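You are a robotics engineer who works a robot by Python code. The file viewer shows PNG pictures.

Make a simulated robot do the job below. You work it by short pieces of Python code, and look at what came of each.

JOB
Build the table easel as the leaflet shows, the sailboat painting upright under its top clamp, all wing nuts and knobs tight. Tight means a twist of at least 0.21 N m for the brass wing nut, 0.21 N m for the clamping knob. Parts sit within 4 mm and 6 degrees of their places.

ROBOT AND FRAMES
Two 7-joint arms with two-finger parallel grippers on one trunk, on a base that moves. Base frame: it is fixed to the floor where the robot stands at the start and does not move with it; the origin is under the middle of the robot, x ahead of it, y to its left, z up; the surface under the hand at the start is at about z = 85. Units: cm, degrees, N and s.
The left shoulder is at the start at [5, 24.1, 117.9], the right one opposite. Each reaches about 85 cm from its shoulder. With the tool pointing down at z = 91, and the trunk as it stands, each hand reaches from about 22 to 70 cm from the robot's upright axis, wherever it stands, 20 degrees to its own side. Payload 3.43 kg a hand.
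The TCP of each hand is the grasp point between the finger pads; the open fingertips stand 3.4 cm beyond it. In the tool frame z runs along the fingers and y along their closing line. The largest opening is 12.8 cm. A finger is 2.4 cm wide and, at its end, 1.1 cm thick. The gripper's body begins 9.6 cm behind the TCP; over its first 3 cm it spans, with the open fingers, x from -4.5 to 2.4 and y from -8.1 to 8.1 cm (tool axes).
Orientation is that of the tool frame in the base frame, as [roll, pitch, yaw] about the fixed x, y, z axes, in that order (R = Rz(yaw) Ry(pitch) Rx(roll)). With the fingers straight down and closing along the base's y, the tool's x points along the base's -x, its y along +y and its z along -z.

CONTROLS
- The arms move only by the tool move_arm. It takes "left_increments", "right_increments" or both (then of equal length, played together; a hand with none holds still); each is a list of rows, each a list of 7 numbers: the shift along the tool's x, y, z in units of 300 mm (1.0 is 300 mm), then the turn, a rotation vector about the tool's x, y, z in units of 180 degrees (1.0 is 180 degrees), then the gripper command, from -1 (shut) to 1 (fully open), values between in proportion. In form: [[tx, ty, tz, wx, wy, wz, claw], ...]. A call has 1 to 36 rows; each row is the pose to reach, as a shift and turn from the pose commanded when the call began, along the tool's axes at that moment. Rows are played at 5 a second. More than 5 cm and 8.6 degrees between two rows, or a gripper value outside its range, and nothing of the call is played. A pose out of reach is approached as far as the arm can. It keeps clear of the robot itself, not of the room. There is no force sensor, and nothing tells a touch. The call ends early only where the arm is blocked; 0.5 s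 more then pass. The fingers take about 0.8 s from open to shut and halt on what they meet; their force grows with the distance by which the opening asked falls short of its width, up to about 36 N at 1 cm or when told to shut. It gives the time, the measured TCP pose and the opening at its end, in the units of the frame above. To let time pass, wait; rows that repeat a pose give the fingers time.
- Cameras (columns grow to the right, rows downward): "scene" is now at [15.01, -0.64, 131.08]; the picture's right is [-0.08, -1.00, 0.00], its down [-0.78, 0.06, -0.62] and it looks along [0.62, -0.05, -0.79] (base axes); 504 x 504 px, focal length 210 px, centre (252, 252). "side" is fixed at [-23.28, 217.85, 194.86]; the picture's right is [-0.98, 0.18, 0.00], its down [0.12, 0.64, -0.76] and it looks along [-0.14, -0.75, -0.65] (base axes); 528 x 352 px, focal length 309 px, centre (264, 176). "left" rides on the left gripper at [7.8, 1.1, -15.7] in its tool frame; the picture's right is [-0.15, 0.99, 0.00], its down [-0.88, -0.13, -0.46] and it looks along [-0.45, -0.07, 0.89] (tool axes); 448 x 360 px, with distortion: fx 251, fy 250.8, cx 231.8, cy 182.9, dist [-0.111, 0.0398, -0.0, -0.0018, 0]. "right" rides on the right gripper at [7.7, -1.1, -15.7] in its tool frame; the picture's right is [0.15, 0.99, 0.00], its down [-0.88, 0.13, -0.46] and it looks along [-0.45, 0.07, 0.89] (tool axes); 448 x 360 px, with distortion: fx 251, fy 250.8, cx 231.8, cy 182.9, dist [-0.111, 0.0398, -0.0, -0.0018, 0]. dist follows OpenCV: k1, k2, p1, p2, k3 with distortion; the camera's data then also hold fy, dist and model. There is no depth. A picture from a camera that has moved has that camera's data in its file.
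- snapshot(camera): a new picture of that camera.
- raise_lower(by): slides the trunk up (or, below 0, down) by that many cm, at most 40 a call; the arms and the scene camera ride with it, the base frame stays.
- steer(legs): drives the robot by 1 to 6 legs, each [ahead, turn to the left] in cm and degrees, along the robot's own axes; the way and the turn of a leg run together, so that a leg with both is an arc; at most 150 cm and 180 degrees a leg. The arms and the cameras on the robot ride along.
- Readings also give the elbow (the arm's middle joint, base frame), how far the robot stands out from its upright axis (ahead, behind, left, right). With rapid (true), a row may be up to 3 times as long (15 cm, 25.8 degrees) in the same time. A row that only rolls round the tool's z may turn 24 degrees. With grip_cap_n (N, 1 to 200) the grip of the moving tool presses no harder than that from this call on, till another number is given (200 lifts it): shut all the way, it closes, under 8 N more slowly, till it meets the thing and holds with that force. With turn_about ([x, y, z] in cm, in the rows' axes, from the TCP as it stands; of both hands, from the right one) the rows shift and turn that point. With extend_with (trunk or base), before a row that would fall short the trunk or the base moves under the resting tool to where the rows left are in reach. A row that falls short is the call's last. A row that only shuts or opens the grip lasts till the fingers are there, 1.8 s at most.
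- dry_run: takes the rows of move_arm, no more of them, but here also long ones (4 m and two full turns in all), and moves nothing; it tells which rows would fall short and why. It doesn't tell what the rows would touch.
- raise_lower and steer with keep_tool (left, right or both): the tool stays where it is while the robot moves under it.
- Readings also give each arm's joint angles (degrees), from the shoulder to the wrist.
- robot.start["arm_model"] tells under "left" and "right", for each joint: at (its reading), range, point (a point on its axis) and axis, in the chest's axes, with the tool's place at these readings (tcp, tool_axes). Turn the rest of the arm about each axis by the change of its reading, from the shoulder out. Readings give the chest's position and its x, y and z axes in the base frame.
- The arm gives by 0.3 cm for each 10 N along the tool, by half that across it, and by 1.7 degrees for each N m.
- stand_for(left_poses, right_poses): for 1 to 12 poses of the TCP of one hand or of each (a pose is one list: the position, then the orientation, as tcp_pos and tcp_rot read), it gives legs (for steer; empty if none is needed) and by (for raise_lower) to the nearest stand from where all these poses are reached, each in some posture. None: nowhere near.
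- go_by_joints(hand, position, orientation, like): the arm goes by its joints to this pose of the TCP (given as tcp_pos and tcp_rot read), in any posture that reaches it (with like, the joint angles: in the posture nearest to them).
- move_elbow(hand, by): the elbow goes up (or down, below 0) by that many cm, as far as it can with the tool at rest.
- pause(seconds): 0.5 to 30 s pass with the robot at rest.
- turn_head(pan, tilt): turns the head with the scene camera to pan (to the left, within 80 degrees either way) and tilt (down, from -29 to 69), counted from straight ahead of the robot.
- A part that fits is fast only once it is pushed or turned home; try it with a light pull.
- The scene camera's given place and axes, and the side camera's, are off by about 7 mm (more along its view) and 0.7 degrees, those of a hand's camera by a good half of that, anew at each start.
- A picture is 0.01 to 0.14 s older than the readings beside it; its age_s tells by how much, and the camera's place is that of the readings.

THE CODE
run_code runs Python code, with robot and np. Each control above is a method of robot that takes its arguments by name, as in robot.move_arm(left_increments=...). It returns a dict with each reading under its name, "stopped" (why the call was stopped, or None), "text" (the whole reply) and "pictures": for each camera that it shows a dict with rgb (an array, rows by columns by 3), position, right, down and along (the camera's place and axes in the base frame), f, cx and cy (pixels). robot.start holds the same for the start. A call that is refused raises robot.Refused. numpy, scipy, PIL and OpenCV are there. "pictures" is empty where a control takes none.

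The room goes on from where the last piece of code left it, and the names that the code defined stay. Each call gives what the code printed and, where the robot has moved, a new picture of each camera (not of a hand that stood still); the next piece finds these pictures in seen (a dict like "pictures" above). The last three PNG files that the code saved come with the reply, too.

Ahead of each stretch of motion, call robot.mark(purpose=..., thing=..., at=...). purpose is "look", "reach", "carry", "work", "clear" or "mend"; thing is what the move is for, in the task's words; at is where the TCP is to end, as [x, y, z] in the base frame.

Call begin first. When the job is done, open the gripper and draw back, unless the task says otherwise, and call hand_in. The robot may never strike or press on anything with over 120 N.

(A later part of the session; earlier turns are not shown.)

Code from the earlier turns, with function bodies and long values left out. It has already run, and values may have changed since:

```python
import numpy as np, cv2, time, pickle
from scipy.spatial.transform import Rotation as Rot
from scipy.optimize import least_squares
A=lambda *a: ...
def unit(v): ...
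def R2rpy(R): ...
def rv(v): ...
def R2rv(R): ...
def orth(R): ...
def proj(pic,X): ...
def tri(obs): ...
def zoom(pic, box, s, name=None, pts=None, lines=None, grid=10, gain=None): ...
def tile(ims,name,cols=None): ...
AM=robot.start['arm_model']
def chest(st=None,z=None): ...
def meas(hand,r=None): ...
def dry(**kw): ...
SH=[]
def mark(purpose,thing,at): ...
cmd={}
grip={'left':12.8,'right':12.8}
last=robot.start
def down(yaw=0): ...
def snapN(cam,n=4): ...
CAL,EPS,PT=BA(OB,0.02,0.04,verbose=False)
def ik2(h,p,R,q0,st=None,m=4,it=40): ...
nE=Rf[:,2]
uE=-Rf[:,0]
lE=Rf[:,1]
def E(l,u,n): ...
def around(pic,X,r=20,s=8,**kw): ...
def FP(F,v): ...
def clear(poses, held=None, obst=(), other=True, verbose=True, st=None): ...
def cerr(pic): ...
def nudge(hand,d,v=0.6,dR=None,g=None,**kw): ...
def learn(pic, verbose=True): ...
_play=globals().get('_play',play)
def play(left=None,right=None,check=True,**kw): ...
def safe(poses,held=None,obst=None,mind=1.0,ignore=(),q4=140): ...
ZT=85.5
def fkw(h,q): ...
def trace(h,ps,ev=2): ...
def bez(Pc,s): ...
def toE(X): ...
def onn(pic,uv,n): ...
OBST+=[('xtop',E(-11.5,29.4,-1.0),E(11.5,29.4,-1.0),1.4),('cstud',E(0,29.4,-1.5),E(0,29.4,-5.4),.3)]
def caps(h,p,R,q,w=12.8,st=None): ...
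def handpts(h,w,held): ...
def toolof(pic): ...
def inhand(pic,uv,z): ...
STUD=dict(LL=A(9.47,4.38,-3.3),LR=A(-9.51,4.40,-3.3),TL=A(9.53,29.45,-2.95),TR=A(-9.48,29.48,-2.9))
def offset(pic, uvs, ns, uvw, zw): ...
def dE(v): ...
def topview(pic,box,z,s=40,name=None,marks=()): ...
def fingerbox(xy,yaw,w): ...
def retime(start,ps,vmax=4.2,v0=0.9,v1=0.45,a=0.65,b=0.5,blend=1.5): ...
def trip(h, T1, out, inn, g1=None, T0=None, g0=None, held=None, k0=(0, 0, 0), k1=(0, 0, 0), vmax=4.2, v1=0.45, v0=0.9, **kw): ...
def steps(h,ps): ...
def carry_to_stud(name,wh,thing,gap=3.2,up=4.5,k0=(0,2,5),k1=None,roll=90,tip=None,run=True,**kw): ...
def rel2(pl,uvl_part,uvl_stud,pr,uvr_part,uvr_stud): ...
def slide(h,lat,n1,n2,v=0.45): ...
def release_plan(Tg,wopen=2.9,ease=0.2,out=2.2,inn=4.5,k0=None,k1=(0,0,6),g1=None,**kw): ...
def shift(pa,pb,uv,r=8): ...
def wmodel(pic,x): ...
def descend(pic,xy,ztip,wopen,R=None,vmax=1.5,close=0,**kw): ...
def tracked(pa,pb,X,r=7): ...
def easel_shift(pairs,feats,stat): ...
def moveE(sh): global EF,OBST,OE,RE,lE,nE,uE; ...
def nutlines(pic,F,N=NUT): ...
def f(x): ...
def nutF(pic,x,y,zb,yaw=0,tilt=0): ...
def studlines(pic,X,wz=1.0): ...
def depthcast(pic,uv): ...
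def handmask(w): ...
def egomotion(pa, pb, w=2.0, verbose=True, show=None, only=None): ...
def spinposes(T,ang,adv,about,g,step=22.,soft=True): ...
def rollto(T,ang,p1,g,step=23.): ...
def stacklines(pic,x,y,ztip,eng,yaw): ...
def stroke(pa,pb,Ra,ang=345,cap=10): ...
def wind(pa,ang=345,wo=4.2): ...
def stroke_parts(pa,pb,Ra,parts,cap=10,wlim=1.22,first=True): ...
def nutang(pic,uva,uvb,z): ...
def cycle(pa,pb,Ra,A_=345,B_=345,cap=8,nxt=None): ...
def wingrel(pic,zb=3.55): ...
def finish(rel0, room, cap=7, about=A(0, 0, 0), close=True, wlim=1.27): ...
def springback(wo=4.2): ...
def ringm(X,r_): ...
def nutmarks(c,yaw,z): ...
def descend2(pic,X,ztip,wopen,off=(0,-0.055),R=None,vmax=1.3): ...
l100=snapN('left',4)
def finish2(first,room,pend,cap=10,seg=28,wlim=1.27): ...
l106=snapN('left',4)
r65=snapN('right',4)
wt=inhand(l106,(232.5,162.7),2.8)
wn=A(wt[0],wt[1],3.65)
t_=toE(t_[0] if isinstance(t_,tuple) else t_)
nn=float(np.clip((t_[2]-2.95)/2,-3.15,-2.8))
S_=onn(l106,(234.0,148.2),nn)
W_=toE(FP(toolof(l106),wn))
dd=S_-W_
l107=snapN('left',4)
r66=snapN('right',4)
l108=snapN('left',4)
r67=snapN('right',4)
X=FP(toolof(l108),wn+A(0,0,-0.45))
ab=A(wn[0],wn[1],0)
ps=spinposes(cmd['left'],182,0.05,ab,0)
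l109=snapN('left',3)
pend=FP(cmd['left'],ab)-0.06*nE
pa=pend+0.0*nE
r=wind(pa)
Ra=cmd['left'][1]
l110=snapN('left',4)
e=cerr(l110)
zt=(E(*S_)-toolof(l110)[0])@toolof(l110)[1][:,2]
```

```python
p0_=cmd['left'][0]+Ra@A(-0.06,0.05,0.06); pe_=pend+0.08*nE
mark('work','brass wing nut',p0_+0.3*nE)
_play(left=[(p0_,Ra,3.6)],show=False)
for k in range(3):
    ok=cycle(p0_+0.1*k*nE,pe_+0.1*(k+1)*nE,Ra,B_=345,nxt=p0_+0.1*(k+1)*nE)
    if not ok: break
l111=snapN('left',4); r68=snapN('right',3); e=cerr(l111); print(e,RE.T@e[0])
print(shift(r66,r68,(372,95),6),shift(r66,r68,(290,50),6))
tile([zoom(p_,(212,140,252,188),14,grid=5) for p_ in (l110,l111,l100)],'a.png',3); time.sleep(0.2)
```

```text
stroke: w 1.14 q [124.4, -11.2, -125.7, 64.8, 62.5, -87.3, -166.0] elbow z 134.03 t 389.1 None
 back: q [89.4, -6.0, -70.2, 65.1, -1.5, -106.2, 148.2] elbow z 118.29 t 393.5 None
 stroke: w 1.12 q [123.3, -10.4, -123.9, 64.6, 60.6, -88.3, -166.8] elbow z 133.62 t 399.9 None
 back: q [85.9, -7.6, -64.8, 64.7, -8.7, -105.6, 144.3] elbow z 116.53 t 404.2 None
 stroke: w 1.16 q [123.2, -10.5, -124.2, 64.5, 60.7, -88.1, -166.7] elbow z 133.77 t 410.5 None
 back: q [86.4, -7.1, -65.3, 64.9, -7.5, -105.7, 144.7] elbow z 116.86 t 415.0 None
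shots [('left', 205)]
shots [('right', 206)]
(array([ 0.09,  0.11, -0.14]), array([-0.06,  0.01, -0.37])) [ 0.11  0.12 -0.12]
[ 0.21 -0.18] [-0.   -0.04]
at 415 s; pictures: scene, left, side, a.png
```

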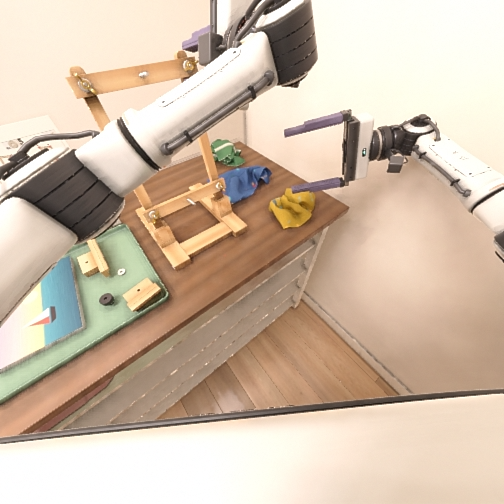

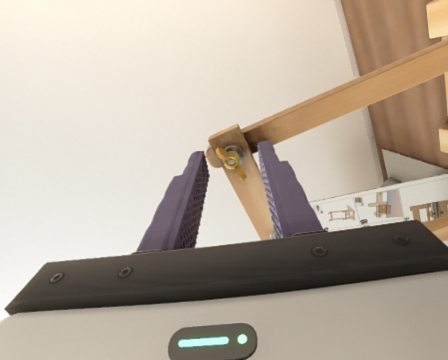

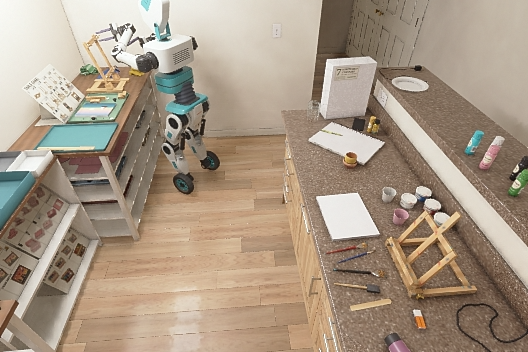

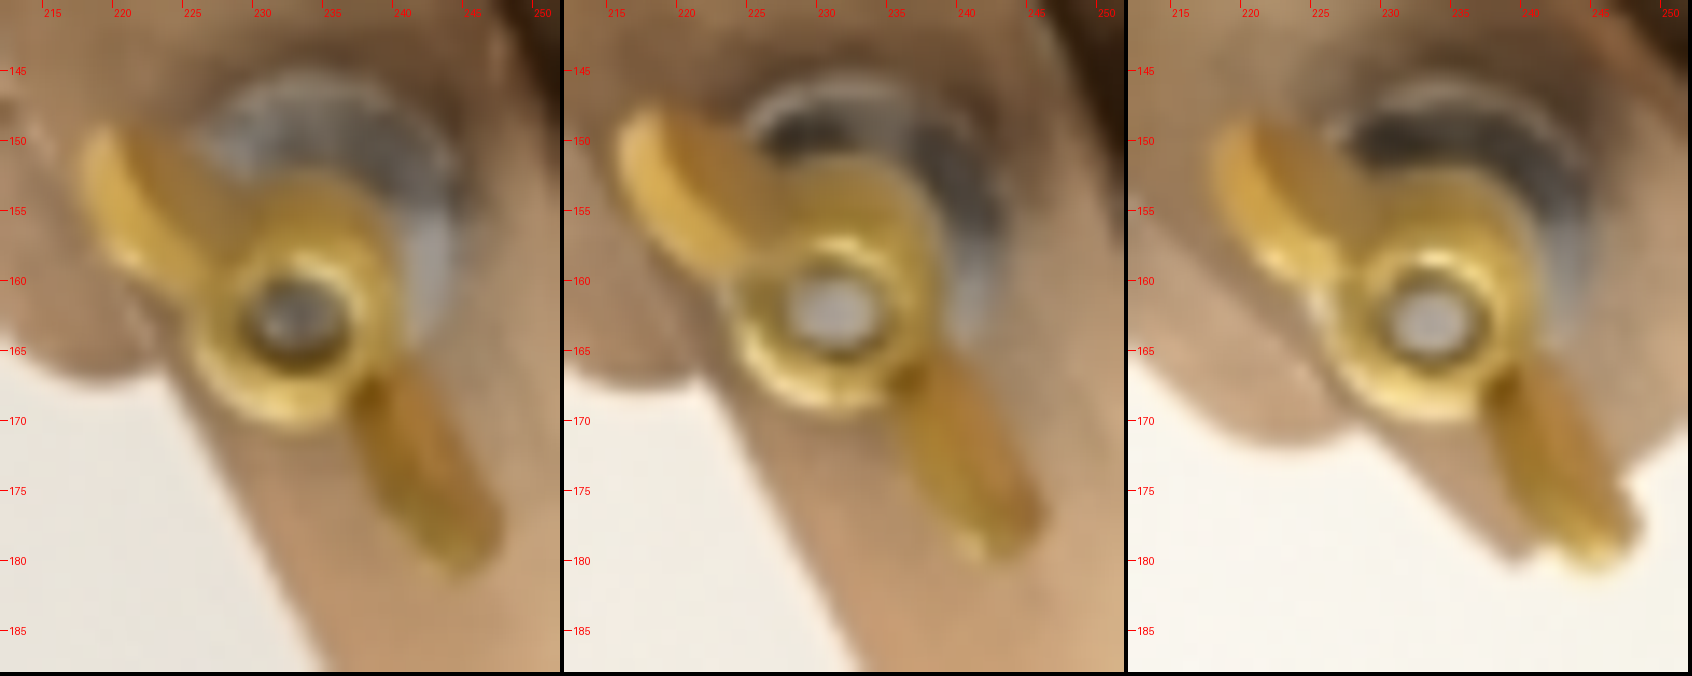

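```python
p,R=cmd['left']; p2=p+R@A(0.03,-0.09,0); mark('work','brass wing nut',p2)
_play(left=[(p2,R,3.6)],show=False)
tight,done=finish2(160,345,pe_+0.38*nE); print(tight,done)
if tight:
    if last['left_gripper_width']<1.45:
        p,R=cmd['left']; r=_play(left=[(p,R@rv([0,0,a]),0) for a in (4,7)],grip_cap_n=10)
    if last['left_gripper_width']>=1.35:
        mark('clear','brass wing nut',p); l112,l113=springback(); print(wingrel(l113))
        tile([zoom(p_,(205,135,260,190),12,grid=5) for p_ in (l112,l113)],'b.png',2); time.sleep(0.2)
```

```text
turned 160 w 1.13 lag -0.33 t 419.9 None
  turned 188 w 1.18 lag -0.24 t 420.8 None
  turned 216 w 1.29 lag -0.46 t 422.4 None
True 216
t 423.4 stopped None base [-2.79, -14.76, -40.1] chest z 118.14
  left [ 52.5  -53.22 122.19] [112.8, -57.1, 64.6] w 1.43 q [112.7, -5.4, -106.7, 64.5, 41.6, -97.3, -51.4] err(tool) [-0.   -0.   -0.04] [ 0.13 -0.08 -0.84]
shots [('left', 207)]
shots [('left', 208)]
ego [ 0.03  0.04  0.03  0.22 -0.11  0.73] sd [0.01 0.01 0.02 0.02 0.03 0.03] n 48 med 0.12 readings [-0.03 -0.07  0.02  0.23 -0.09  0.67]
twist about 0.43 N m
(-28.0, 0.59)
at 425 s; pictures: scene, left, side, b.png
```

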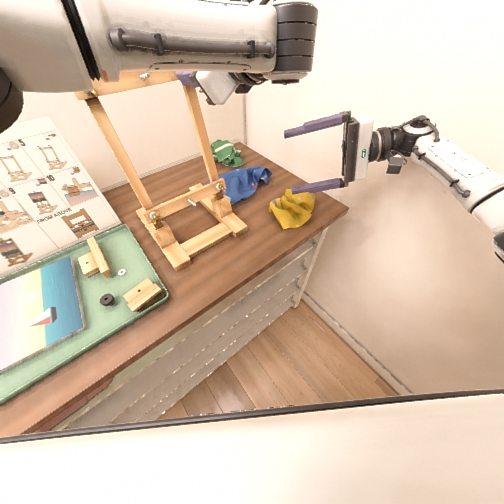

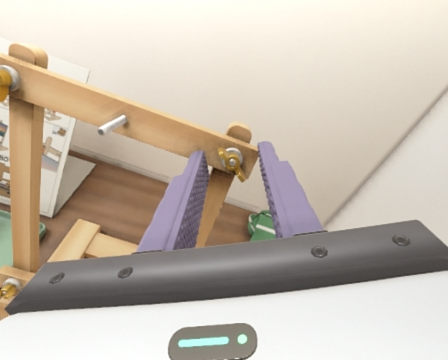

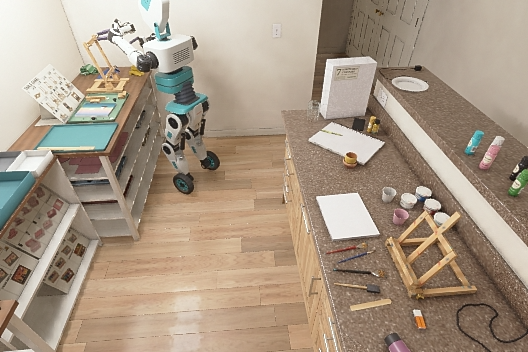

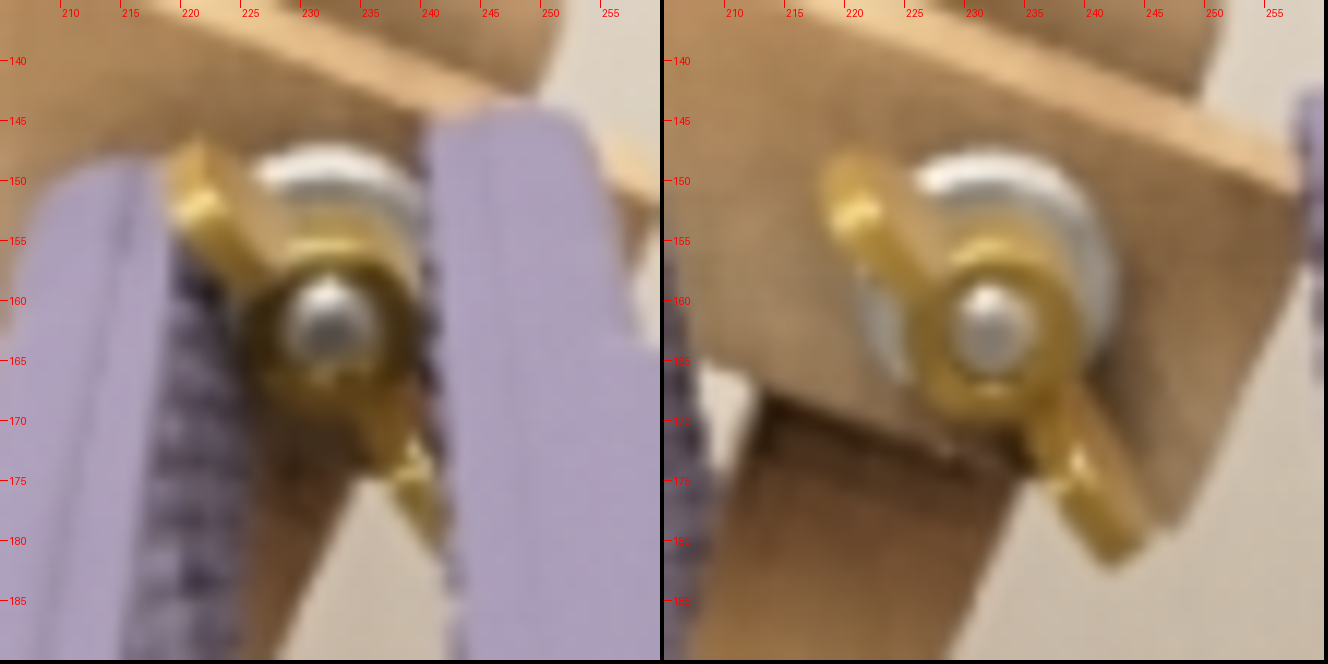

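```python
OBST.append(('nutTR',E(-9.5,29.5,-2.6),E(-9.5,29.5,-2.9),1.7))
H1,H2=PT['mastH1'],PT['mastH2']; dM=unit((H2-H1)*A(1,1,0)); yM=np.degrees(np.arctan2(dM[1],dM[0])); print(H1,H2,yM)
Xm=(H1+H2)/2
cands=[(np.linalg.norm(p_['position']-Xm),p_) for p_ in SH if p_['cam'] in('left','right') and 10<proj(p_,H1)[0]<438 and 5<proj(p_,H1)[1]<240 and (Xm-p_['position'])@p_['along']>0]
cands.sort(key=lambda c:c[0]); print([(round(d),p_['id'],p_['position'].round(0)) for d,p_ in cands[:8]])
tile([topview(p_,(42,38,82,56),86.4,22) for d,p_ in cands[:4]],'a.png',4); time.sleep(0.2)
def mastgrasp(s,tl):
    R=down(yM)@rv([0,-tl,0]); 
    if R[:,2]@dM<0: R=down(yM)@rv([0,tl,0])
    c=H1+dM*s; tip=A(c[0],c[1],ZT+0.06+1.2*np.sin(np.radians(tl))); return tip-3.4*R[:,2],R
for s in (3,5,7,9):
    for tl in (0,10,20,30):
        T=mastgrasp(s,tl); q,e,el=ik2('left',T[0],T[1],A(100,110,-100,50,90,-70,0),m=4,it=150); print(s,tl,e,q.round(0),el.round(0))
```

```text
[50.61 47.85 86.33] [75.24 43.59 86.33] -9.792315695076221
[(26, 38, array([ 53.,  35., 107.])), (28, 64, array([ 47.,  42., 109.])), (33, 37, array([ 48.,  35., 113.])), (69, 2, array([ 29.,  10., 135.]))]
3 0 0.02 [ 101.  108. -109.   32.   95.  -83.  -45.] [ 30.  28. 116.]
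3 10 0.02 [ 101.  119. -102.   46.   95.  -77.  -43.] [ 25.  30. 115.]
3 20 0.0 [ 104.  128. -100.   54.   96.  -72.  -45.] [ 20.  31. 114.]
3 30 0.01 [108. 135. -99.  59. 100. -66. -50.] [ 17.  31. 112.]
5 0 0.02 [ 107.  100. -120.   21.  101.  -83.  -49.] [ 34.  26. 116.]
5 10 0.0 [ 102.  115. -104.   41.   96.  -77.  -44.] [ 27.  30. 115.]
5 20 0.0 [ 105.  124. -101.   51.   97.  -71.  -45.] [ 22.  31. 114.]
5 30 0.01 [ 108.  132. -100.   57.  100.  -66.  -49.] [ 18.  31. 112.]
7 0 0.44 [ 139.   96. -143.   12.   93.  -83.  -52.] [ 36.  25. 115.]
7 10 0.01 [ 104.  110. -107.   35.   98.  -77.  -46.] [ 29.  29. 115.]
7 20 0.0 [ 105.  120. -103.   47.   98.  -71.  -45.] [ 24.  30. 114.]
7 30 0.01 [ 109.  128. -101.   54.  100.  -65.  -49.] [ 20.  31. 112.]
9 0 1.13 [  82.   90. -143.   12.  150.  -77.  -54.] [ 37.  24. 116.]
9 10 0.02 [ 108.  104. -114.   25.  101.  -77.  -49.] [ 32.  27. 116.]
9 20 0.01 [ 107.  116. -105.   42.   99.  -70.  -46.] [ 26.  30. 114.]
9 30 0.01 [ 110.  125. -103.   50.  101.  -64.  -49.] [ 22.  31. 112.]
at 425 s; pictures: a.png
```

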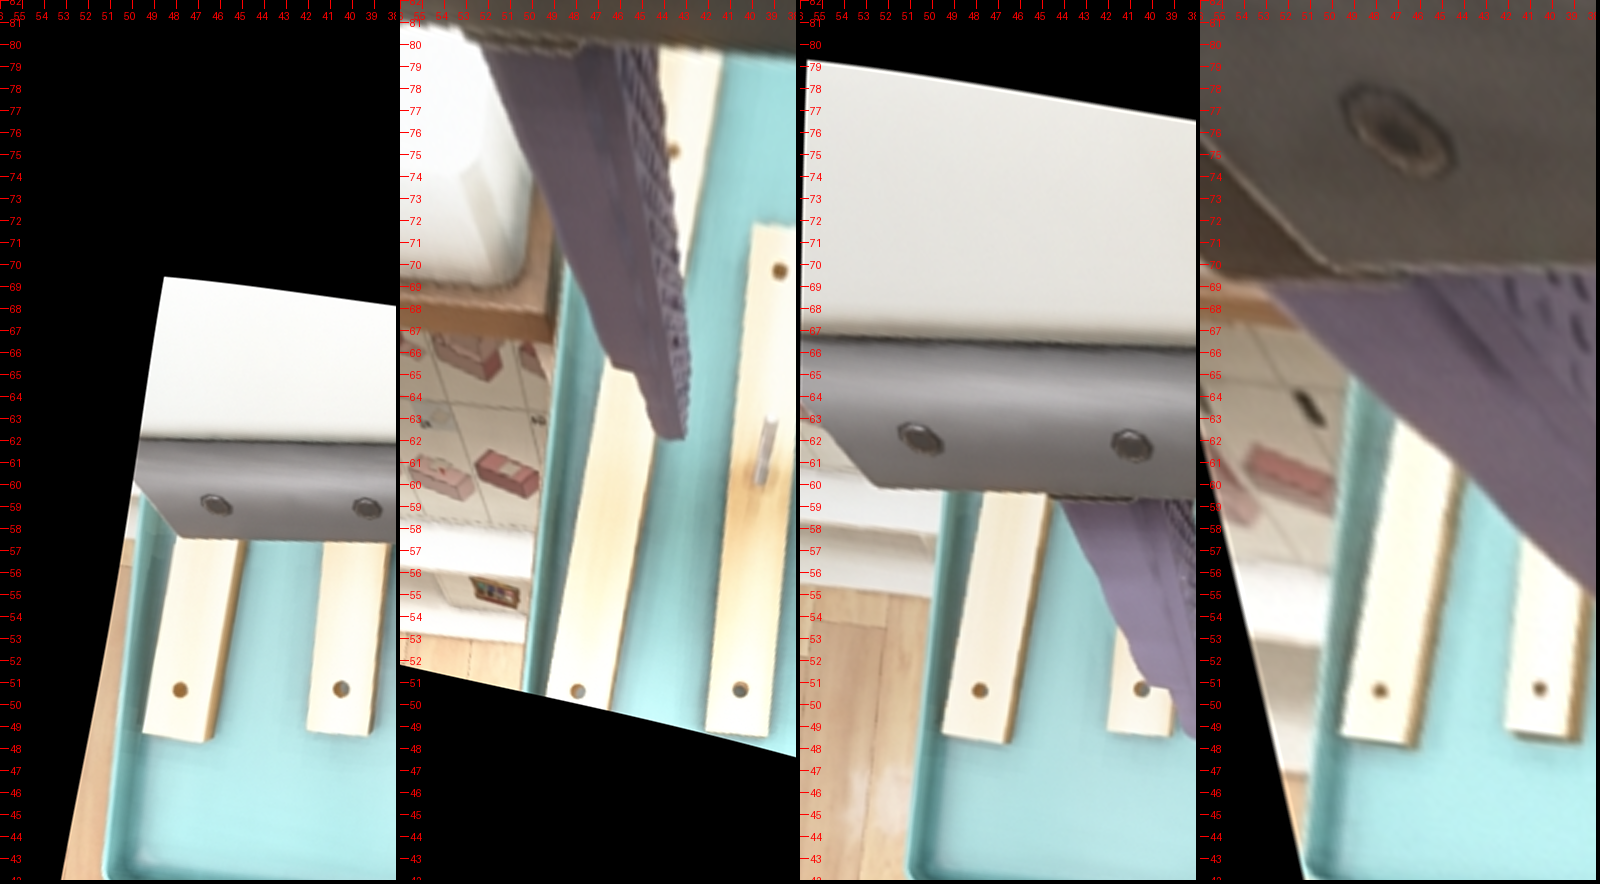

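```python
cs=[p_ for p_ in SH if p_['cam'] in('scene','left','right') and 3<proj(p_,H2+8*dM)[0]<p_['rgb'].shape[1]-3 and 3<proj(p_,H2+8*dM)[1]<(240 if p_['cam']!='scene' else 500) and (Xm-p_['position'])@p_['along']>0]
print([(p_['id'],p_['cam'],p_['position'].round(0)) for p_ in cs])
tile([topview(p_,(44,34,100,56),86.3,16) for p_ in cs[:5]],'a.png',5)
tile([topview(SH[64],(52,42,68,52),86.35,60),topview(SH[64],(52,42,68,52),86.75,60),topview(SH[37],(46,42,62,52),86.35,60)],'b.png',3); time.sleep(0.2)
```

```text
[(0, 'scene', array([ 15.,  -0., 131.])), (5, 'scene', array([ 15.,  -0., 131.])), (11, 'scene', array([ 15.,  -0., 132.])), (13, 'left', array([ 58.,  21., 114.])), (14, 'scene', array([ 15.,  -0., 131.])), (15, 'left', array([ 61.,  21., 106.])), (16, 'left', array([ 61.,  21., 106.])), (17, 'left', array([ 53.,  17., 120.])), (18, 'scene', array([ 15.,  -0., 132.])), (39, 'left', array([ 36.,   8., 117.])), (51, 'left', array([ 52.,  30., 109.]))]
at 425 s; pictures: a.png, b.png
```

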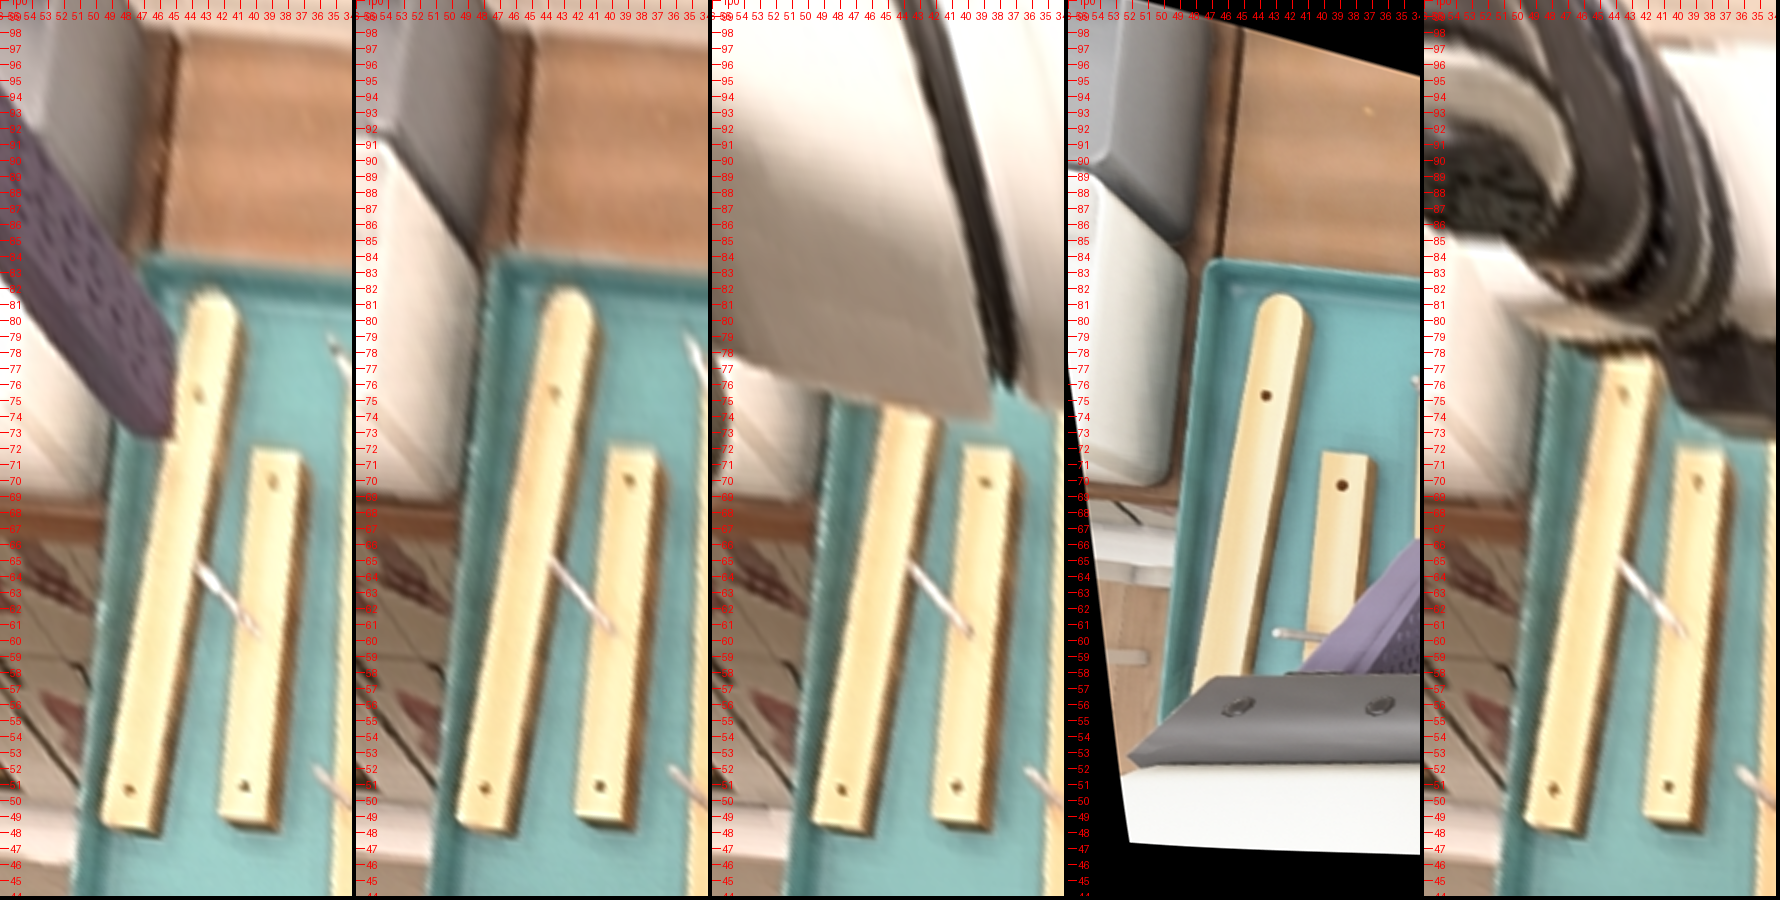

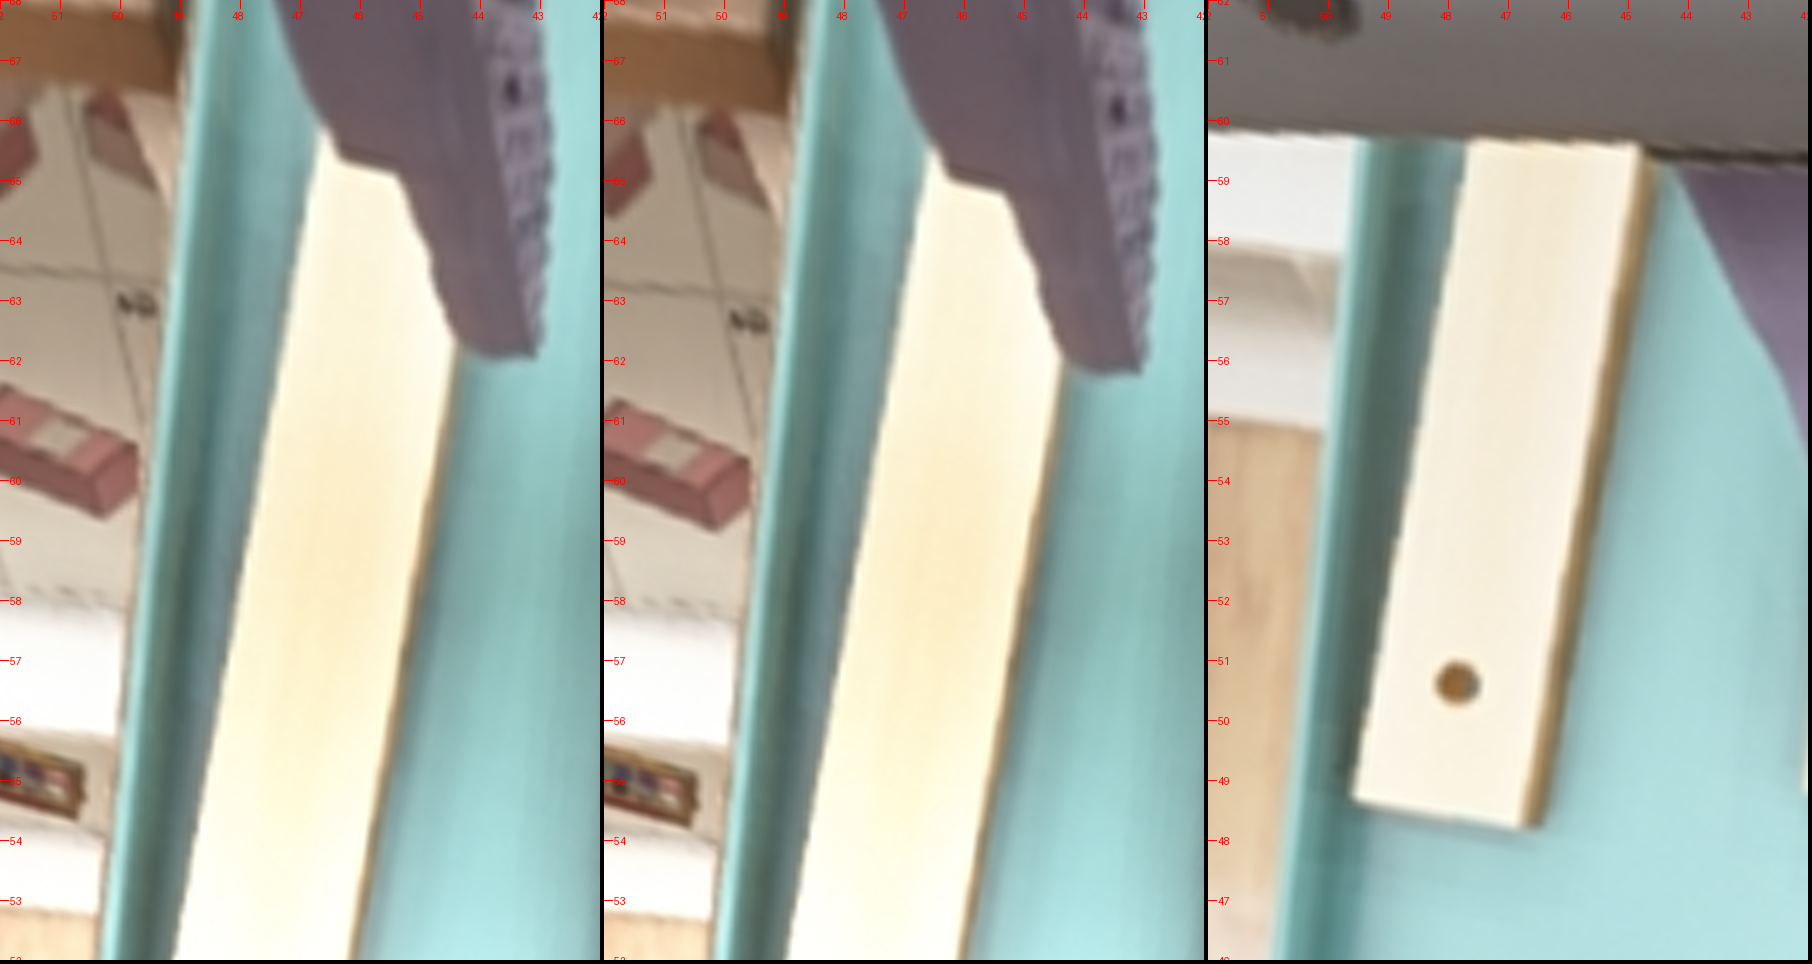

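```python
Tg=mastgrasp(10,15); FM0=(A(H1[0],H1[1],ZT+0.87),np.column_stack([dM,np.cross([0,0,1],dM),[0,0,1]]))
HM=(Tg[1].T@(FM0[0]-Tg[0]),Tg[1].T@FM0[1]); print('mast in tool',HM[0],R2rpy(HM[1]))
CS={'lo':A(0,4.42,-5.72),'hi':A(0,29.5,-5.3)}
def mastT(HM,gap_lo,gap_hi):
    # tool pose with the mast's front face so far before the two tips
    a=E(*CS['lo'])-gap_lo*nE; b=E(*CS['hi'])-gap_hi*nE; x=unit(b-a); z=unit(-nE+x*(nE@x)); F=(a,np.column_stack([x,np.cross(z,x),z]))
    R=F[1]@HM[1].T; return F[0]-R@HM[0],R
for g in (3.5,0.9,-3):
    T=mastT(HM,g,g+(0.8 if g>0 else 0)); print(g,T[0],ik2('left',T[0],T[1],A(110,0,-125,95,45,-105,130),m=4,it=150))
Th=(Tg[0]+A(0,0,3.5),Tg[1])
OB2=OBST+[('bins',A(70,56,88),A(95,54,88),6)]
ps=trip('left',Th,-3.0*nE,(0,0,1.0),g1=3.9,k0=-4*nE+6*lE-1*uE,k1=(-2,-3,6),q6max=96,dmin=29,v1=0.8,zmin=93,obst=OB2,vmax=4.5)
print(len(ps),steps('left',ps)); trace('left',ps,3); w=clear({'left':ps},None,OB2); print(dry(left=ps+[(Tg[0],Tg[1],3.6)]))
```

```text
mast in tool [9.53 0.   0.33] [180. -15. 180.]
3.5 [ 43.88 -42.73 107.82] (array([ 117.83,  -18.72, -139.01,   98.77,   57.89, -109.82,  148.63]), 0.0, array([ 29.71, -24.82, 130.32]))
0.9 [ 46.41 -42.99 107.28] (array([ 113.7 ,  -13.54, -138.39,   96.94,   50.43, -110.62,  145.03]), 0.01, array([ 32.64, -23.82, 128.77]))
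-3 [ 50.5  -43.43 106.5 ] (array([ 106.98,   -3.73, -133.39,   93.78,   37.33, -110.35,  136.21]), 0.02, array([ 37.42, -21.19, 125.83]))
route cost 45.9 [-10. -10.   8.   5.  -3.   7.  -3. -26.  -1.   8. -10.   1.]
29 (np.float64(4.489211527629622), np.float64(8.154924754495726))
   0 [ 52. -53. 122.] 0.01 [ 114.   -6. -108.   65.   43.  -98.  -51.] [ 35. -21. 130.]
   3 [ 48. -48. 123.] 0.0 [ 117.    3. -100.   85.   50. -107.  -43.] [ 38. -17. 132.]
   6 [ 47. -36. 122.] 0.0 [ 118.   25.  -87.  108.   66. -113.  -26.] [ 44.  -7. 132.]
   9 [ 48. -23. 119.] 0.01 [ 119.   50.  -80.  124.   82. -113.  -11.] [ 45.   6. 129.]
   12 [ 50. -10. 117.] 0.01 [ 118.   77.  -76.  131.   90. -112.   -8.] [ 42.  19. 123.]
   15 [ 52.   3. 113.] 0.0 [ 118.  102.  -76.  128.   89. -112.  -15.] [ 33.  27. 117.]
   18 [ 54.  15. 109.] 0.0 [ 116.  117.  -78.  116.   83. -109.  -22.] [ 26.  30. 113.]
   21 [ 57.  28. 104.] 0.01 [ 115.  122.  -81.   95.   77. -104.  -28.] [ 24.  30. 112.]
   24 [58. 40. 99.] 0.02 [116. 118. -85.  64.  73. -95. -35.] [ 26.  30. 113.]
   27 [60. 46. 93.] 0.0 [120. 109. -93.  34.  74. -85. -46.] [ 30.  28. 114.]
   28 [60. 46. 93.] 0.02 [121. 109. -95.  34.  75. -84. -46.] [ 30.  28. 114.]
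rows 29 ik {'left': 0.02} closest [((-0.0, 0), ('left', 'finger', 'nutTR')), ((0.7, 0), ('left', 'finger', 'xtop')), ((1.1, 0), ('left', 'finger', 'stud')), ((2.0, 0), ('left', 'finger', 'uprR')), ((3.1, 5), ('left', 'finger', 'cstud')), ((3.8, 28), ('left', 'finger', 'table'))]
   left q end [121. 109. -95.  34.  75. -84. -46.] min [ 114.   -7. -108.   34.   43. -113.  -51.] max [121. 122. -75. 131.  91. -84.  -8.]
every row is in reach
at 425 s; pictures: scene, side
```

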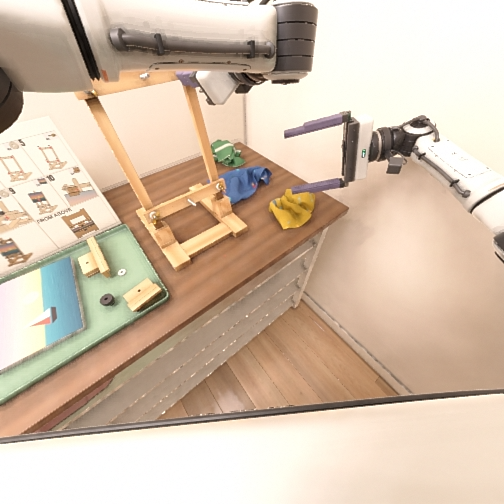

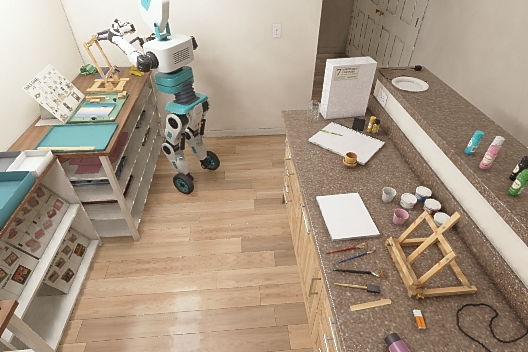

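```python
psR=trip('left',Th,-3.0*nE,(0,0,1.0),g1=3.9,k0=-4*nE+6*lE-1*uE,k1=(-2,-3,6),q6max=93,dmin=29,v1=0.8,zmin=93,obst=OB2,vmax=4.5)
def heldmast(HM): return [(FP(HM,(-1,0,-0.45)),FP(HM,(30.2,0,-0.45)),1.45)]
OB3=[o for o in OB2 if o[0]!='cstud']+[o for o in OB2 if o[0]=='cstud']
T1=mastT(HM,3.2,4.0)
psC=trip('left',T1,(0,0,3),(0,0,0),T0=Tg,g0=0,held=heldmast(HM),k0=(-3,-4,6),k1=-4*nE+5*lE,q6max=103,dmin=28,v1=0.8,zmin=91,obst=OB3,vmax=3.8,w=2.8)
print(len(psR),len(psC))
allp=psR[2::2]+[(Tg[0],Tg[1],3.6)]+psC[3::2]+[psC[-1],(*mastT(HM,0.9,1.7),0),(*mastT(HM,-3,-3),0)]; print(len(allp)); print(dry(left=allp))
trace('left',psR+[(Tg[0],Tg[1],3.6)]+psC,3)
w=clear({'left':psR+[(Tg[0],Tg[1],3.6)]+psC},None,OB2)
```

```text
route cost 58.9 [ -9. -11.   9.   4.  -3.   7.  -6. -30.  -1.   8. -10.   2.]
route cost 62.6 [ 5. -8. 14. -9. -8. 26. -6. 15. -5. -5. 15. -9.]
29 31
32
left hand would fall short: row 26, 27, 28, 29, 30, 31, 32 (row 26: joint 2, 6 at its end (1 is at the shoulder); short by 5.2 cm and 11.0 degrees; another posture of the arm reaches the last pose; with extend_with the robot looks for a place from which the rows are in reach)
   0 [ 52. -53. 122.] 0.01 [ 114.   -6. -108.   65.   43.  -98.  -51.] [ 35. -21. 130.]
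   3 [ 48. -48. 123.] 0.0 [ 118.    4. -100.   85.   50. -106.  -43.] [ 38. -17. 132.]
   6 [ 47. -37. 122.] 0.0 [ 116.   26.  -85.  109.   64. -111.  -29.] [ 44.  -7. 131.]
   9 [ 48. -24. 120.] 0.01 [ 113.   51.  -73.  124.   80. -112.  -16.] [ 46.   6. 127.]
   12 [ 50. -11. 117.] 0.01 [ 111.   79.  -67.  131.   90. -110.  -13.] [ 41.  19. 122.]
   15 [ 52.   2. 114.] 0.0 [ 109.  104.  -68.  128.   92. -107.  -18.] [ 32.  28. 117.]
   18 [ 54.  15. 110.] 0.0 [ 108.  119.  -72.  116.   87. -104.  -24.] [ 25.  30. 115.]
   21 [ 56.  27. 105.] 0.01 [107. 124. -78.  96.  82. -99. -28.] [ 22.  31. 114.]
   24 [58. 39. 99.] 0.02 [107. 119. -84.  66.  79. -91. -34.] [ 25.  30. 114.]
   27 [60. 46. 93.] 0.01 [112. 109. -94.  34.  82. -83. -45.] [ 30.  28. 115.]
   30 [60. 46. 90.] 0.01 [ 118.  109. -104.   32.   85.  -79.  -47.] [ 30.  28. 114.]
   33 [58. 42. 96.] 0.02 [108. 118. -89.  58.  80. -87. -29.] [ 26.  30. 114.]
   36 [ 56.  33. 102.] 0.0 [104. 123. -82.  88.  78. -97.  -2.] [ 23.  31. 115.]
   39 [ 54.  23. 107.] 0.0 [ 103.  119.  -75.  107.   80. -109.   22.] [ 24.  31. 116.]
   42 [ 52.  13. 111.] 0.01 [  89.  111.  -57.  121.   89. -113.   49.] [ 28.  29. 119.]
   45 [ 49.   2. 114.] 0.01 [  37.  104.   -2.  130.   98. -113.   77.] [ 34.  26. 125.]
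   48 [ 46.  -9. 116.] 0.01 [  0. 129.  32. 134. 107. -93.  99.] [ 33.  17. 139.]
   51 [ 43. -20. 117.] 0.01 [ -33.  145.   65.  132.   95. -104.  126.] [ 39.   3. 140.]
   54 [ 42. -30. 114.] 6.31 [ -59.  145.   80.  136.   62. -113.  125.] [ 45.  -2. 131.]
   57 [ 43. -39. 110.] 12.74 [ -64.  145.   66.  142.   28. -113.  121.] [ 46.  -2. 129.]
   60 [ 44. -43. 108.] 16.0 [ -64.  145.   60.  142.   18. -113.  120.] [ 46.  -2. 129.]
rows 61 ik {'left': 16.0} closest [((-0.0, 0), ('left', 'finger', 'nutTR')), ((0.3, 29), ('left', 'finger', 'table')), ((0.7, 0), ('left', 'finger', 'xtop')), ((1.1, 0), ('left', 'finger', 'stud')), ((2.0, 0), ('left', 'finger', 'uprR')), ((3.0, 5), ('left', 'finger', 'cstud'))]
   left q end [ -64.  145.   60.  142.   18. -113.  120.] min [ -64.   -7. -108.   31.   18. -113.  -51.] max [120. 145.  80. 142. 107. -78. 129.]
at 425 s; pictures: scene, side
```

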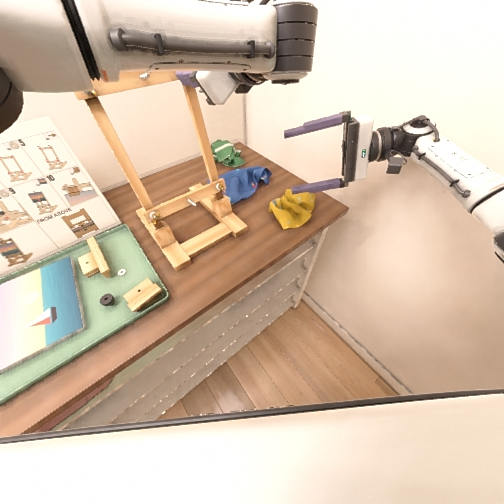

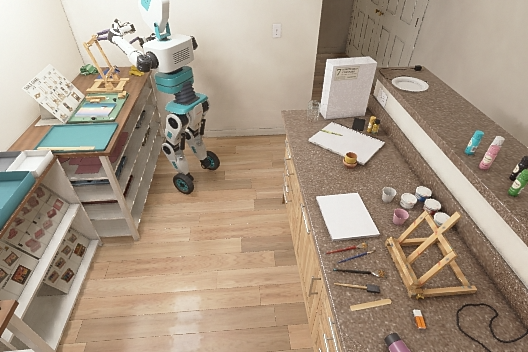

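```python
srcC='''
def fkv(h,Q):
    # many postures at once: tool place and axes, elbow, wrist (base frame)
    m=AM[h]; at=A(m['at']); ax=np.array(m['axis'],float); pt=np.array(m['point'],float); n=len(Q)
    Rs=np.tile(np.eye(3),(n,1,1)); t=np.zeros((n,3)); out={}
    for j in range(7):
        if j==3: out['el']=Rs@pt[3]+t
        if j==5: out['wr']=Rs@pt[5]+t
        Rj=Rot.from_rotvec(np.radians(Q[:,j]-at[j])[:,None]*unit(ax[j])).as_matrix()
        t=t+np.einsum('nij,nj->ni',Rs,pt[j]-Rj@pt[j]); Rs=Rs@Rj
    c,Rc=chest(); R0=orth(np.array(m['tool_axes'],float).T) if not FKT else orth(np.array(m['tool_axes'],float))
    return c+(Rs@A(m['tcp'])+t)@Rc.T,Rc@Rs@R0,c+out['el']@Rc.T,c+out['wr']@Rc.T
def jroute(h,Ta,Tb,qa,qb,d0,d1,held=None,obst=None,w=2.0,gap=3.5,zmin=90,mar=9,wq=0.02,wp=0.25,g0=0,g1=0,nfev=40):
    qa=ik2(h,Ta[0],Ta[1],qa,m=4,it=100)[0]; qb=ik2(h,Tb[0],Tb[1],qb,m=4,it=150)[0]
    q1=ik2(h,Ta[0]+A(d0),Ta[1],qa,m=2,it=60)[0]; q2=ik2(h,Tb[0]+A(d1),Tb[1],qb,m=1,it=60)[0]
    c,Rc=chest(); obst=list(OBST if obst is None else obst)+[('trunk',c+Rc@A(0,-7,z),c+Rc@A(0,7,z),11) for z in(-30,-15,0)]+[('head',c+Rc@A(8,0,20),c+Rc@A(12,0,28),10)]
    o='right' if h=='left' else 'left'; obst+=caps(o,*cmd[o],A(last[o+'_joint angles']),max(grip[o],1))
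    Oa=np.array([k[1] for k in obst],float); Ov=np.array([k[2] for k in obst],float)-Oa; Or=np.array([k[3] for k in obst],float); Ol=np.maximum((Ov**2).sum(1),1e-9)
    Q=handpts(h,w,held); rg=np.array(AM[h]['range'],float); s=np.linspace(0,1,29)
    def curve(x,s): return bez([qa,q1]+[q1+(q2-q1)*(k+1)/4+x[7*k:7*k+7] for k in range(3)]+[q2,qb],s)
    def rel_(val,lim,p,sl):
        a=np.linalg.norm(p-p[0],axis=1); b=np.linalg.norm(p-p[-1],axis=1)
        if val.ndim==2: a=a[:,None]; b=b[:,None]
        return np.maximum(np.minimum(lim,np.minimum(val[0]+sl*a,val[-1]+sl*b))-val,0)
    def f(x):
        q=curve(x,s); p,R,el,wr=fkv(h,q); X=p[:,None]+np.einsum('sij,qj->sqi',R,Q[:,:3])
        X=np.concatenate([X,np.stack([el+(wr-el)*k for k in(0,.33,.66)],1)],1); r=np.r_[Q[:,3],5.5,4.5,4.2]
        t=np.clip(((X[:,:,None]-Oa)*Ov).sum(-1)/Ol,0,1); D=(np.linalg.norm(X[:,:,None]-Oa-t[...,None]*Ov,axis=-1)-Or-r[None,:,None]).min(1)
        M=np.minimum(q-rg[:,0],rg[:,1]-q); ang=np.degrees(Rot.from_matrix(np.einsum('sji,sjk->sik',R[:-1],R[1:])).magnitude())
        return np.r_[wq*np.diff(q,axis=0).ravel()*4,wp*np.diff(p,axis=0).ravel()*4,wp*2*ang,3*rel_(D,gap,p,0.3).ravel(),3*rel_((X[...,2]-r).min(1),zmin,p,0.45),0.7*rel_(M,mar,p,0.4).ravel()]
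    r=least_squares(f,np.zeros(21),max_nfev=nfev,x_scale=10.); ss=np.linspace(0,1,300); q=curve(r.x,ss); p,R,_,_=fkv(h,q)
    p=p+(Ta[0]-p[0])*(1-ss)[:,None]+(Tb[0]-p[-1])*ss[:,None]
    ang=np.degrees(Rot.from_matrix(np.einsum('sji,sjk->sik',R[:-1],R[1:])).magnitude()); cum=np.r_[0,np.cumsum(np.maximum(np.linalg.norm(np.diff(p,axis=0),axis=1),ang*0.55)+1e-6)]
    idx=np.searchsorted(cum,np.linspace(0,cum[-1],int(cum[-1]/2.5)+2)[1:-1]); print('jroute cost %.0f length %.0f'%(r.cost,cum[-1]),'q mid',q[150].round(0))
    return [(p[i],R[i],g0+(g1-g0)*min(1,1.3*cum[i]/cum[-1])) for i in idx]+[(Tb[0],Tb[1],g1)]
'''
exec(srcC); FKT=False
q=A(last['left_joint angles']); p,R,el,wr=fkv('left',q[None]); print(p,R2rv(R[0].T@meas('left')[1]),el,last['left_elbow'],fkw('left',q)[0])
Ta=(Tg[0]+A(0,0,3),Tg[1]); t0=time.time()
mid=jroute('left',Ta,T1,A(115,109,-100,34,85,-82,-46),A(118,-19,-139,99,58,-110,149),(-1,-2,3),-2*nE+1*lE,held=heldmast(HM),obst=OB2,w=2.8,zmin=91); print(time.time()-t0)
psC=retime((*Tg,0),[(*Ta,0)]+mid,vmax=3.8,v1=0.8); print(len(psC))
allp=psR[2::3]+[(Tg[0],Tg[1],3.6)]+psC[3::2]+[psC[-1],(*mastT(HM,0.9,1.7),0),(*mastT(HM,-3,-3),0)]; print(len(allp)); print(dry(left=allp))
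trace('left',psR[::3]+[(Tg[0],Tg[1],3.6)]+psC,2)
```

```text
[[ 52.54 -53.2  122.26]] [-0.02 -0.04 -0.02] [[ 35.24 -21.4  129.79]] [35.07, -21.47, 129.62] [ 52.54 -53.2  122.26]
jroute cost 241 length 97 q mid [ 135.   79. -117.  135.   68. -106.   87.]
9.25647497177124
30
27
every row is in reach
   0 [ 52. -53. 122.] 0.01 [ 114.   -6. -108.   65.   43.  -98.  -51.] [ 35. -21. 130.]
   2 [ 47. -37. 122.] 0.0 [ 116.   26.  -85.  109.   64. -111.  -29.] [ 44.  -7. 131.]
   4 [ 50. -11. 117.] 0.0 [ 111.   79.  -67.  131.   90. -110.  -13.] [ 41.  19. 122.]
   6 [ 54.  15. 110.] 0.0 [ 107.  119.  -72.  116.   88. -103.  -24.] [ 25.  30. 115.]
   8 [58. 39. 99.] 0.02 [107. 119. -84.  66.  80. -91. -34.] [ 25.  30. 114.]
   10 [60. 46. 89.] 0.01 [ 120.  109. -107.   31.   86.  -78.  -47.] [ 31.  28. 114.]
   12 [60. 46. 91.] 0.01 [ 115.  109. -100.   33.   85.  -80.  -46.] [ 30.  28. 114.]
   14 [61. 41. 95.] 0.01 [112. 114. -93.  52.  84. -84. -35.] [ 27.  29. 114.]
   16 [61. 35. 98.] 0.0 [110. 120. -90.  74.  81. -85. -18.] [ 25.  30. 113.]
   18 [ 60.  28. 101.] 0.0 [109. 123. -88.  95.  77. -87.   1.] [ 23.  31. 113.]
   20 [ 59.  20. 103.] 0.0 [108. 122. -87. 112.  72. -90.  20.] [ 23.  31. 114.]
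   22 [ 58.  13. 104.] 0.01 [107. 116. -87. 123.  69. -94.  39.] [ 27.  30. 115.]
   24 [ 57.   6. 106.] 0.01 [107. 106. -88. 130.  67. -99.  57.] [ 31.  28. 116.]
   26 [ 56.  -2. 107.] 0.01 [ 108.   92.  -88.  134.   66. -105.   73.] [ 37.  24. 118.]
   28 [ 54.  -9. 110.] 0.01 [ 108.   76.  -88.  136.   66. -113.   89.] [ 43.  18. 121.]
   30 [ 51. -15. 112.] 0.01 [ 126.   56. -108.  136.   71. -113.  109.] [ 44.  10. 129.]
   32 [ 47. -21. 113.] 0.01 [ 132.   32. -116.  134.   74. -113.  130.] [ 42.  -1. 136.]
   34 [ 44. -28. 113.] 0.01 [ 132.   10. -122.  128.   73. -113.  145.] [ 37. -12. 138.]
   36 [ 42. -35. 111.] 0.0 [ 126.   -6. -128.  117.   67. -113.  150.] [ 33. -19. 135.]
   38 [ 43. -41. 108.] 0.0 [ 120.  -16. -135.  104.   59. -111.  149.] [ 31. -24. 132.]
   40 [ 44. -43. 108.] 0.0 [ 117.  -18. -139.   99.   57. -110.  148.] [ 30. -25. 130.]
at 425 s; pictures: scene, side
```

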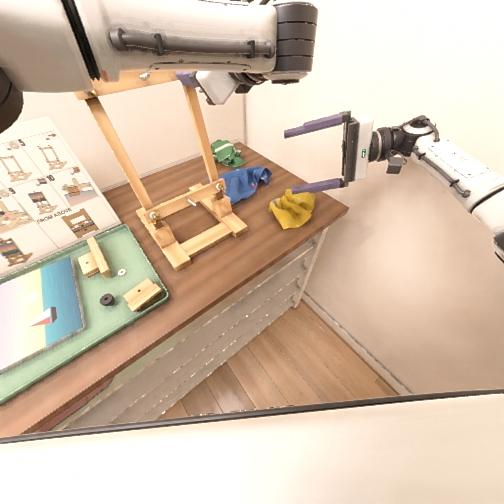

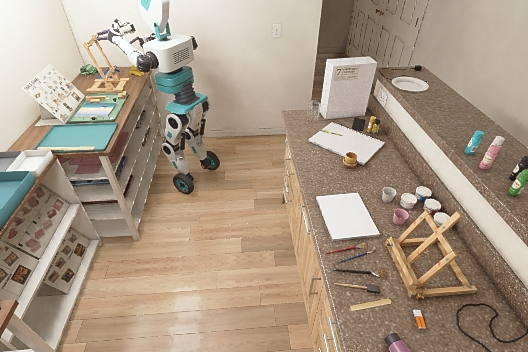

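```python
safe({'left':psR[3:]},None,OB2,1.5,ignore=('table',))
mark('reach','mast',Tg[0]); play(left=psR)
l114=snapN('left',4); s18=snapN('scene',4); r69=snapN('right',4); learn(l114)
def fingerbox2(T,w,z=3.4): return [[FP(T,(a,s*b,z)) for a,b in((-1.2,w/2),(1.2,w/2),(1.2,w/2+1.1),(-1.2,w/2+1.1),(-1.2,w/2))] for s in(-1,1)]
mk=fingerbox2(toolof(l114),3.6)+[[H1,H2]]
tile([zoom(l114,(140,0,320,240),3),topview(l114,(48,42,66,52),86.37,42,marks=mk),topview(l114,(48,42,66,52),85.55,42,marks=mk)],'b.png',3); time.sleep(0.2)
```

```text
rows 26 ik {'left': 0.02} closest [((3.0, 2), ('left', 'finger', 'cstud')), ((3.3, 0), ('left', 'finger', 'nutTR')), ((3.8, 25), ('left', 'finger', 'table')), ((4.2, 0), ('left', 'finger', 'stud')), ((4.5, 4), ('left', 'finger', 'nutTL')), ((4.8, 25), ('left', 'finger', 'bins'))]
   left q end [114. 109. -96.  34.  82. -82. -46.] min [ 107.    4. -100.   34.   50. -112.  -46.] max [118. 124. -67. 131.  92. -82. -13.]
t 431.1 stopped None base [-2.79, -14.76, -40.1] chest z 118.16
  left [59.54 46.42 92.48] [-179.6, 15.0, 170.2] w 3.9 q [107.7, 108.2, -97.3, 32.2, 90.1, -80.1, -46.6] err(tool) [0.12 0.11 0.15] [0.4  0.   0.01]
shots [('left', 209)]
shots [('scene', 210)]
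shots [('right', 211)]
learn [ 0.01  0.   -0.03 -0.02  0.   -0.01] err now [ 0.01  0.14 -0.07] [ 0.28 -0.07 -0.02]
at 431 s; pictures: scene, left, side, b.png
```

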